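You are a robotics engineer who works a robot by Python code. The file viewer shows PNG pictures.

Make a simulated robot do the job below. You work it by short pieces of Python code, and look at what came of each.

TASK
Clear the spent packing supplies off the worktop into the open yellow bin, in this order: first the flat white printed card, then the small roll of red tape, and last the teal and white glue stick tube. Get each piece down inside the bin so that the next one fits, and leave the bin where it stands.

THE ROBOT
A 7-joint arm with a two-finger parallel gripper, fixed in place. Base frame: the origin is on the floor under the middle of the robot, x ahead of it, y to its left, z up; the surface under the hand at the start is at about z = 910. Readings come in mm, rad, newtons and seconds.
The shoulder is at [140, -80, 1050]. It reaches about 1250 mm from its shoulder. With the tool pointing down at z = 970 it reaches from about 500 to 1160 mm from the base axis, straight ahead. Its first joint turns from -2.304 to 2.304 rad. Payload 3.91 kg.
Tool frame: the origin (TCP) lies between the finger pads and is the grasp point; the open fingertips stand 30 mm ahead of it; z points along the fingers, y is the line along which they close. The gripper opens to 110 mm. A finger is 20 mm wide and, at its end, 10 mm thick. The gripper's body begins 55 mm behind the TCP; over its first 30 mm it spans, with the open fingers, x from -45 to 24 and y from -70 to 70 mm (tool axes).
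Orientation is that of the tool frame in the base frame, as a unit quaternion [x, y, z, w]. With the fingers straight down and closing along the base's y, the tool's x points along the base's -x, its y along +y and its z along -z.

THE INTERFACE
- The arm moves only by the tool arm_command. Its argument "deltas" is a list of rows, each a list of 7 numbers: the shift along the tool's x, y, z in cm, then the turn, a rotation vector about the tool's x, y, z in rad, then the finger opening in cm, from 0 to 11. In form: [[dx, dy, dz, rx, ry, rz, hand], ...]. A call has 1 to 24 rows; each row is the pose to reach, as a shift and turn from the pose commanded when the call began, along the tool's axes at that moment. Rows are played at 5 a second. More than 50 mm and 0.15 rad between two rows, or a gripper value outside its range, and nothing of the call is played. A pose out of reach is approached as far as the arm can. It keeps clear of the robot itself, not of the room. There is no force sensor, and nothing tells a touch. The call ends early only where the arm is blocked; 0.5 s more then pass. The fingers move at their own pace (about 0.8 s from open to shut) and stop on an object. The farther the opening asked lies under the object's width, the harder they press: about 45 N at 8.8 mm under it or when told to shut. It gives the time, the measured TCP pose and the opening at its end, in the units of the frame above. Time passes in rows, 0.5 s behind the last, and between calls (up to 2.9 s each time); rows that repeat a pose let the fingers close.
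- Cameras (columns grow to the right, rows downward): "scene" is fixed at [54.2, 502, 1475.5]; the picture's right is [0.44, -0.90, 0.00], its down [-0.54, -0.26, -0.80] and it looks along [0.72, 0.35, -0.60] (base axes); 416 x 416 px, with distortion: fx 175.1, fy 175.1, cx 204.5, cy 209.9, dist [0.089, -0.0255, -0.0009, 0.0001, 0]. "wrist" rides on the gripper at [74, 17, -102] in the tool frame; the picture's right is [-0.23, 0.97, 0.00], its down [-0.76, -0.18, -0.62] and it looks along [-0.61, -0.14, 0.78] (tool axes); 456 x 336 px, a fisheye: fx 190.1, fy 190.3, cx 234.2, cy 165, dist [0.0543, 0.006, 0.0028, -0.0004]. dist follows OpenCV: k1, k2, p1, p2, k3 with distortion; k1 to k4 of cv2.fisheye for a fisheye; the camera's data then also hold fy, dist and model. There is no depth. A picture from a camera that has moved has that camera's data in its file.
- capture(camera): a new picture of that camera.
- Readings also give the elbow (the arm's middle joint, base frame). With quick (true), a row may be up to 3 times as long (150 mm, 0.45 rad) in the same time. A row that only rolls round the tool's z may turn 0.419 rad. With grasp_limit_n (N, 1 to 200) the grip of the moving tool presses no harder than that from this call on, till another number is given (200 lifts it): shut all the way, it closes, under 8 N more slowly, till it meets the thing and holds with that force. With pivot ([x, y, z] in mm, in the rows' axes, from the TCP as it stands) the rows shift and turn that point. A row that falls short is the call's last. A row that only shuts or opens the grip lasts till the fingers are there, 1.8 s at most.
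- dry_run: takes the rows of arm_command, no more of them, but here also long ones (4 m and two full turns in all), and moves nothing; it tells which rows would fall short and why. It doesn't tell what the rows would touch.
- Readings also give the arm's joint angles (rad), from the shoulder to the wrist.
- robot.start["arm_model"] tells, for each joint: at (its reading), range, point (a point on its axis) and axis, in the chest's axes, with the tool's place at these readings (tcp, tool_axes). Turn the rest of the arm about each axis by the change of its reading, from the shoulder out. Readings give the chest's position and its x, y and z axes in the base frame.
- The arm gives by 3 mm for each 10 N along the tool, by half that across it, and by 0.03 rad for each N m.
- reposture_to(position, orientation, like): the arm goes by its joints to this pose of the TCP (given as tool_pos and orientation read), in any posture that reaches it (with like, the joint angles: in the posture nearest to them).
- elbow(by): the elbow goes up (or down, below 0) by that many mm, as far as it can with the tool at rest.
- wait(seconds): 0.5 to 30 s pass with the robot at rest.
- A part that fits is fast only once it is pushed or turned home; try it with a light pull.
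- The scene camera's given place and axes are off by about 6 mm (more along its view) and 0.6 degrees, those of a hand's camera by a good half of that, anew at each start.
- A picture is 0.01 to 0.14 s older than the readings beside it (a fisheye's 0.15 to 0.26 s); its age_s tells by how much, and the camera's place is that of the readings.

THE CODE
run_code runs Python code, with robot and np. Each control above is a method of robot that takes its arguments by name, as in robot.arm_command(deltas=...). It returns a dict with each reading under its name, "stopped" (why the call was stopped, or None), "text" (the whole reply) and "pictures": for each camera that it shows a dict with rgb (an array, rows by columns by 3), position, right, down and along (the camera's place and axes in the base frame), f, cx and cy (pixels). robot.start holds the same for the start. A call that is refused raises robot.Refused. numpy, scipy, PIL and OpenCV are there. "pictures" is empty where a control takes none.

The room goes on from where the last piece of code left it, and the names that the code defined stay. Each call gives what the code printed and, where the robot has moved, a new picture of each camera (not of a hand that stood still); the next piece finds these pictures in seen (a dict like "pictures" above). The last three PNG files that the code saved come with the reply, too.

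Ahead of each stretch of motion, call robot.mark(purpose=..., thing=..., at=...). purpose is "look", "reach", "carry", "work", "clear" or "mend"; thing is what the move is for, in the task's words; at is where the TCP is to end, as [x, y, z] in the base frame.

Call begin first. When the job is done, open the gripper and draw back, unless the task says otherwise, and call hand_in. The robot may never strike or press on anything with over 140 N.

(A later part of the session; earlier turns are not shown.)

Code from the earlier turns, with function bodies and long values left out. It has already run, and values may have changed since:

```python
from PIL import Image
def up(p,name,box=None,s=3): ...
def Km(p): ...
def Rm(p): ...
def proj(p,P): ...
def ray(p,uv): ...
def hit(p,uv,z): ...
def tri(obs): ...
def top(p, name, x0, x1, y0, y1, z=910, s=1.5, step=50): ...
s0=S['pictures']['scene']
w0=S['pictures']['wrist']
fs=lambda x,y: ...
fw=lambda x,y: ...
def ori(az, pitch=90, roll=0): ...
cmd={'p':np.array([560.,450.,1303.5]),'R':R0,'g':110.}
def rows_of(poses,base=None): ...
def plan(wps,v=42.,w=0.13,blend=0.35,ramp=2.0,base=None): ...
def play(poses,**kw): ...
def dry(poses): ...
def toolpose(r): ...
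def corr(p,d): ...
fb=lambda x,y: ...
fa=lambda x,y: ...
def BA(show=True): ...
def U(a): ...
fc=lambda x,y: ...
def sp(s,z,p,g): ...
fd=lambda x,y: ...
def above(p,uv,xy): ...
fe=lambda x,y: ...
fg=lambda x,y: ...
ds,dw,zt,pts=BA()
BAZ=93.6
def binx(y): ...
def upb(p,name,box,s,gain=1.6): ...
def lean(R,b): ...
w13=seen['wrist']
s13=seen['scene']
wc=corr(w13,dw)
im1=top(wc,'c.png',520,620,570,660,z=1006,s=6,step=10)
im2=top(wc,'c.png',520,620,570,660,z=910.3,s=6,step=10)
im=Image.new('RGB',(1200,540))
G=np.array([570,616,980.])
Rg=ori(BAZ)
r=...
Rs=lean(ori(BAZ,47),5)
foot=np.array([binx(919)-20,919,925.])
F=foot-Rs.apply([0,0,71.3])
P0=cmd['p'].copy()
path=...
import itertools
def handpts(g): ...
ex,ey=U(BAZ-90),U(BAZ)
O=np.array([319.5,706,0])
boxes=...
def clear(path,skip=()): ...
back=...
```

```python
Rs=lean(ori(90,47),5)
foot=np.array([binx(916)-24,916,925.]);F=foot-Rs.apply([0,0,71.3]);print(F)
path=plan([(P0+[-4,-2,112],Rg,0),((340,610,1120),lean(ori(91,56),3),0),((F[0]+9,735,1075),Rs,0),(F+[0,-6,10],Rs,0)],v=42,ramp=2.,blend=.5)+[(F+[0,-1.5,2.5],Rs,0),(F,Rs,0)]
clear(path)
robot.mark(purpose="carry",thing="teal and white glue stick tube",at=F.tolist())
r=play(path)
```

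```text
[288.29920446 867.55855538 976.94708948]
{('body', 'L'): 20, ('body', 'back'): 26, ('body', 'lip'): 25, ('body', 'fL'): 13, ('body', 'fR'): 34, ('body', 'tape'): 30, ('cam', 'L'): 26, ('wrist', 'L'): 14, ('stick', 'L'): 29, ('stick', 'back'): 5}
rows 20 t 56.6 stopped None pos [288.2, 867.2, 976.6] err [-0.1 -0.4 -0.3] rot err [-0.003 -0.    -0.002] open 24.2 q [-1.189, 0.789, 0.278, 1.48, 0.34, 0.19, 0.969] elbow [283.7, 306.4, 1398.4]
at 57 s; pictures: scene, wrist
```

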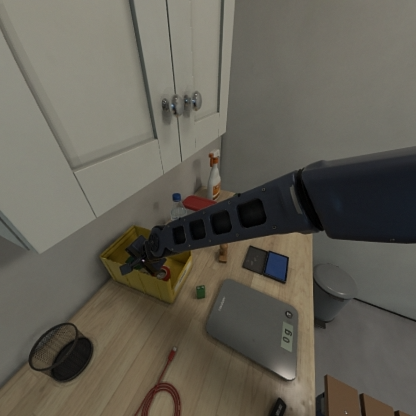

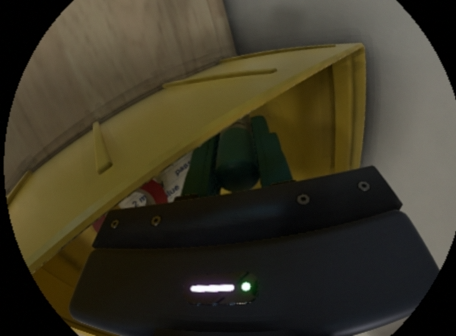

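```python
end=np.array([335,600,1145.])
back=[(F,Rs,g) for g in(32,42,52,60,60)]+plan([(F+[5,-45,38],Rs,60),((F[0]+14,725,1085),Rs,70),(end,ori(BAZ,52),95)],base={'p':F,'R':Rs,'g':60},v=36,ramp=3,blend=.5)
clear(back,('stick',))
robot.mark(purpose="clear",thing="teal and white glue stick tube",at=end.tolist())
r=play(back,grasp_limit_n=200)
```

```text
{('body', 'L'): 20, ('body', 'back'): 13, ('body', 'ledge'): 22, ('body', 'lip'): 25, ('body', 'fL'): 16, ('body', 'fR'): 32, ('body', 'tape'): 15, ('cam', 'L'): 26, ('wrist', 'L'): 14}
rows 17 t 61.5 stopped None pos [333.8, 598.9, 1144.5] err [-1.2 -1.1 -0.5] rot err [-0.001  0.004 -0.   ] open 94.5 q [-0.812, 0.243, 0.468, 1.99, 0.415, 0.342, 0.826] elbow [240.4, 57.2, 1561.7]
at 62 s; pictures: scene, wrist
```

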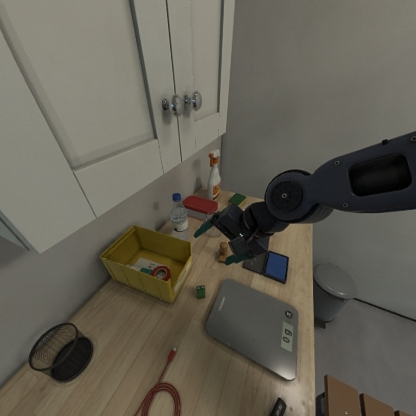

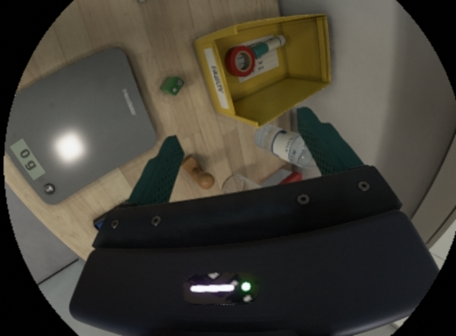

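```python
w14=robot.capture(camera='wrist')['pictures']['wrist'];s14=robot.capture(camera='scene')['pictures']['scene']
upb(w14,'a.png',(185,5,345,135),7)
im=Image.new('RGB',(1500,1000))
for i,s in enumerate((s0,s14)):
    im.paste(Image.fromarray(s['rgb']).crop((90,140,277,390)).resize((748,1000),Image.BICUBIC),(750*i,0))
im.save('b.png')
print(proj(corr(w14,dw),[pts['binBL'],pts['binBR'],pts['binFLb'],pts['stamp'],pts['batt']]).round(1))
```

```text
[[326.   14. ]
 [330.7  81.8]
 [193.9  42. ]
 [205.8 182.2]
 [178.1  84.4]]
at 62 s; pictures: a.png, b.png
```

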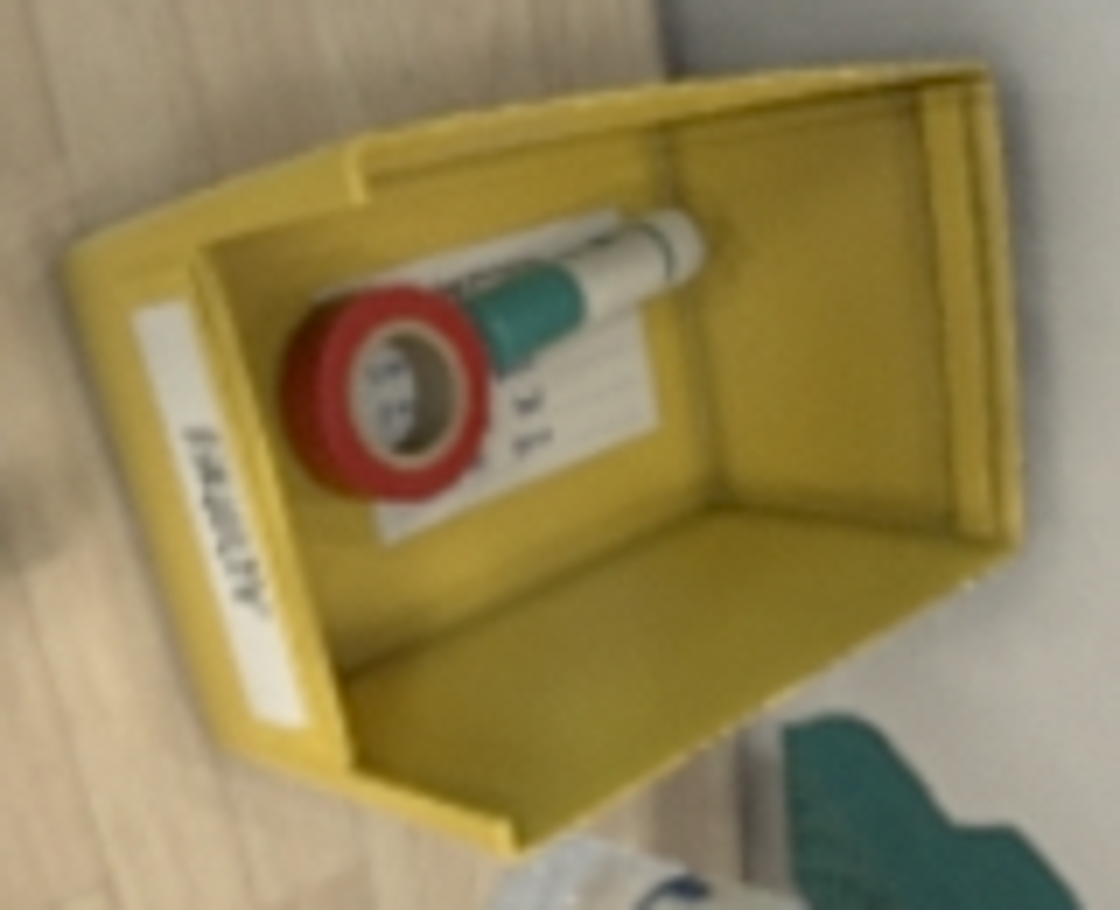

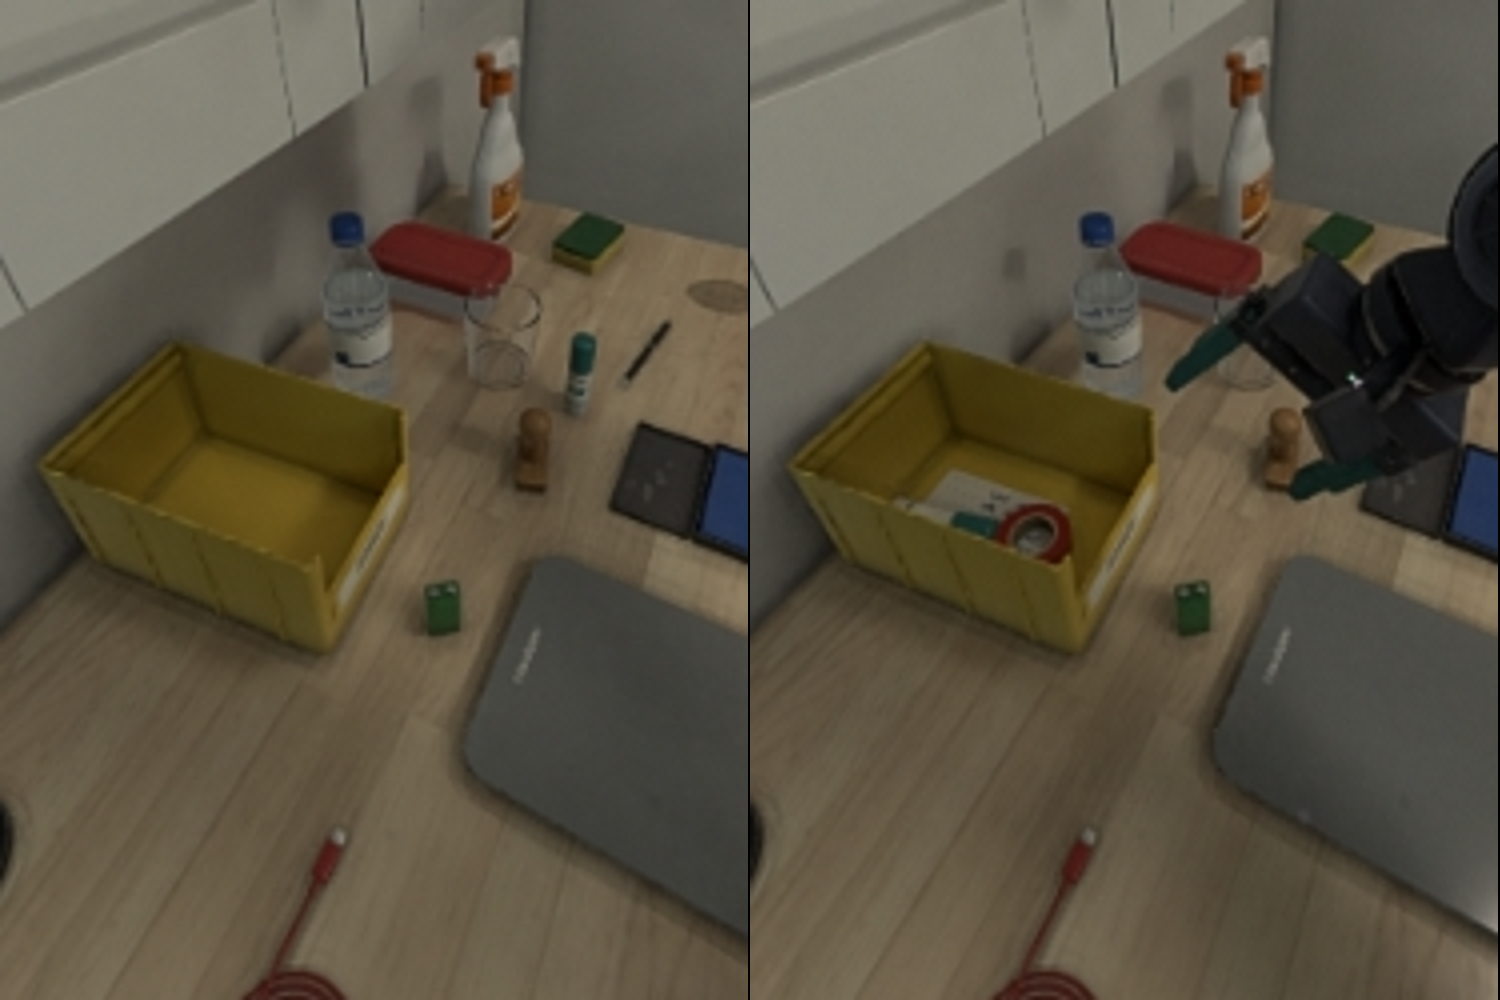

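Request:
hand_in()

```text
Handed in.
```

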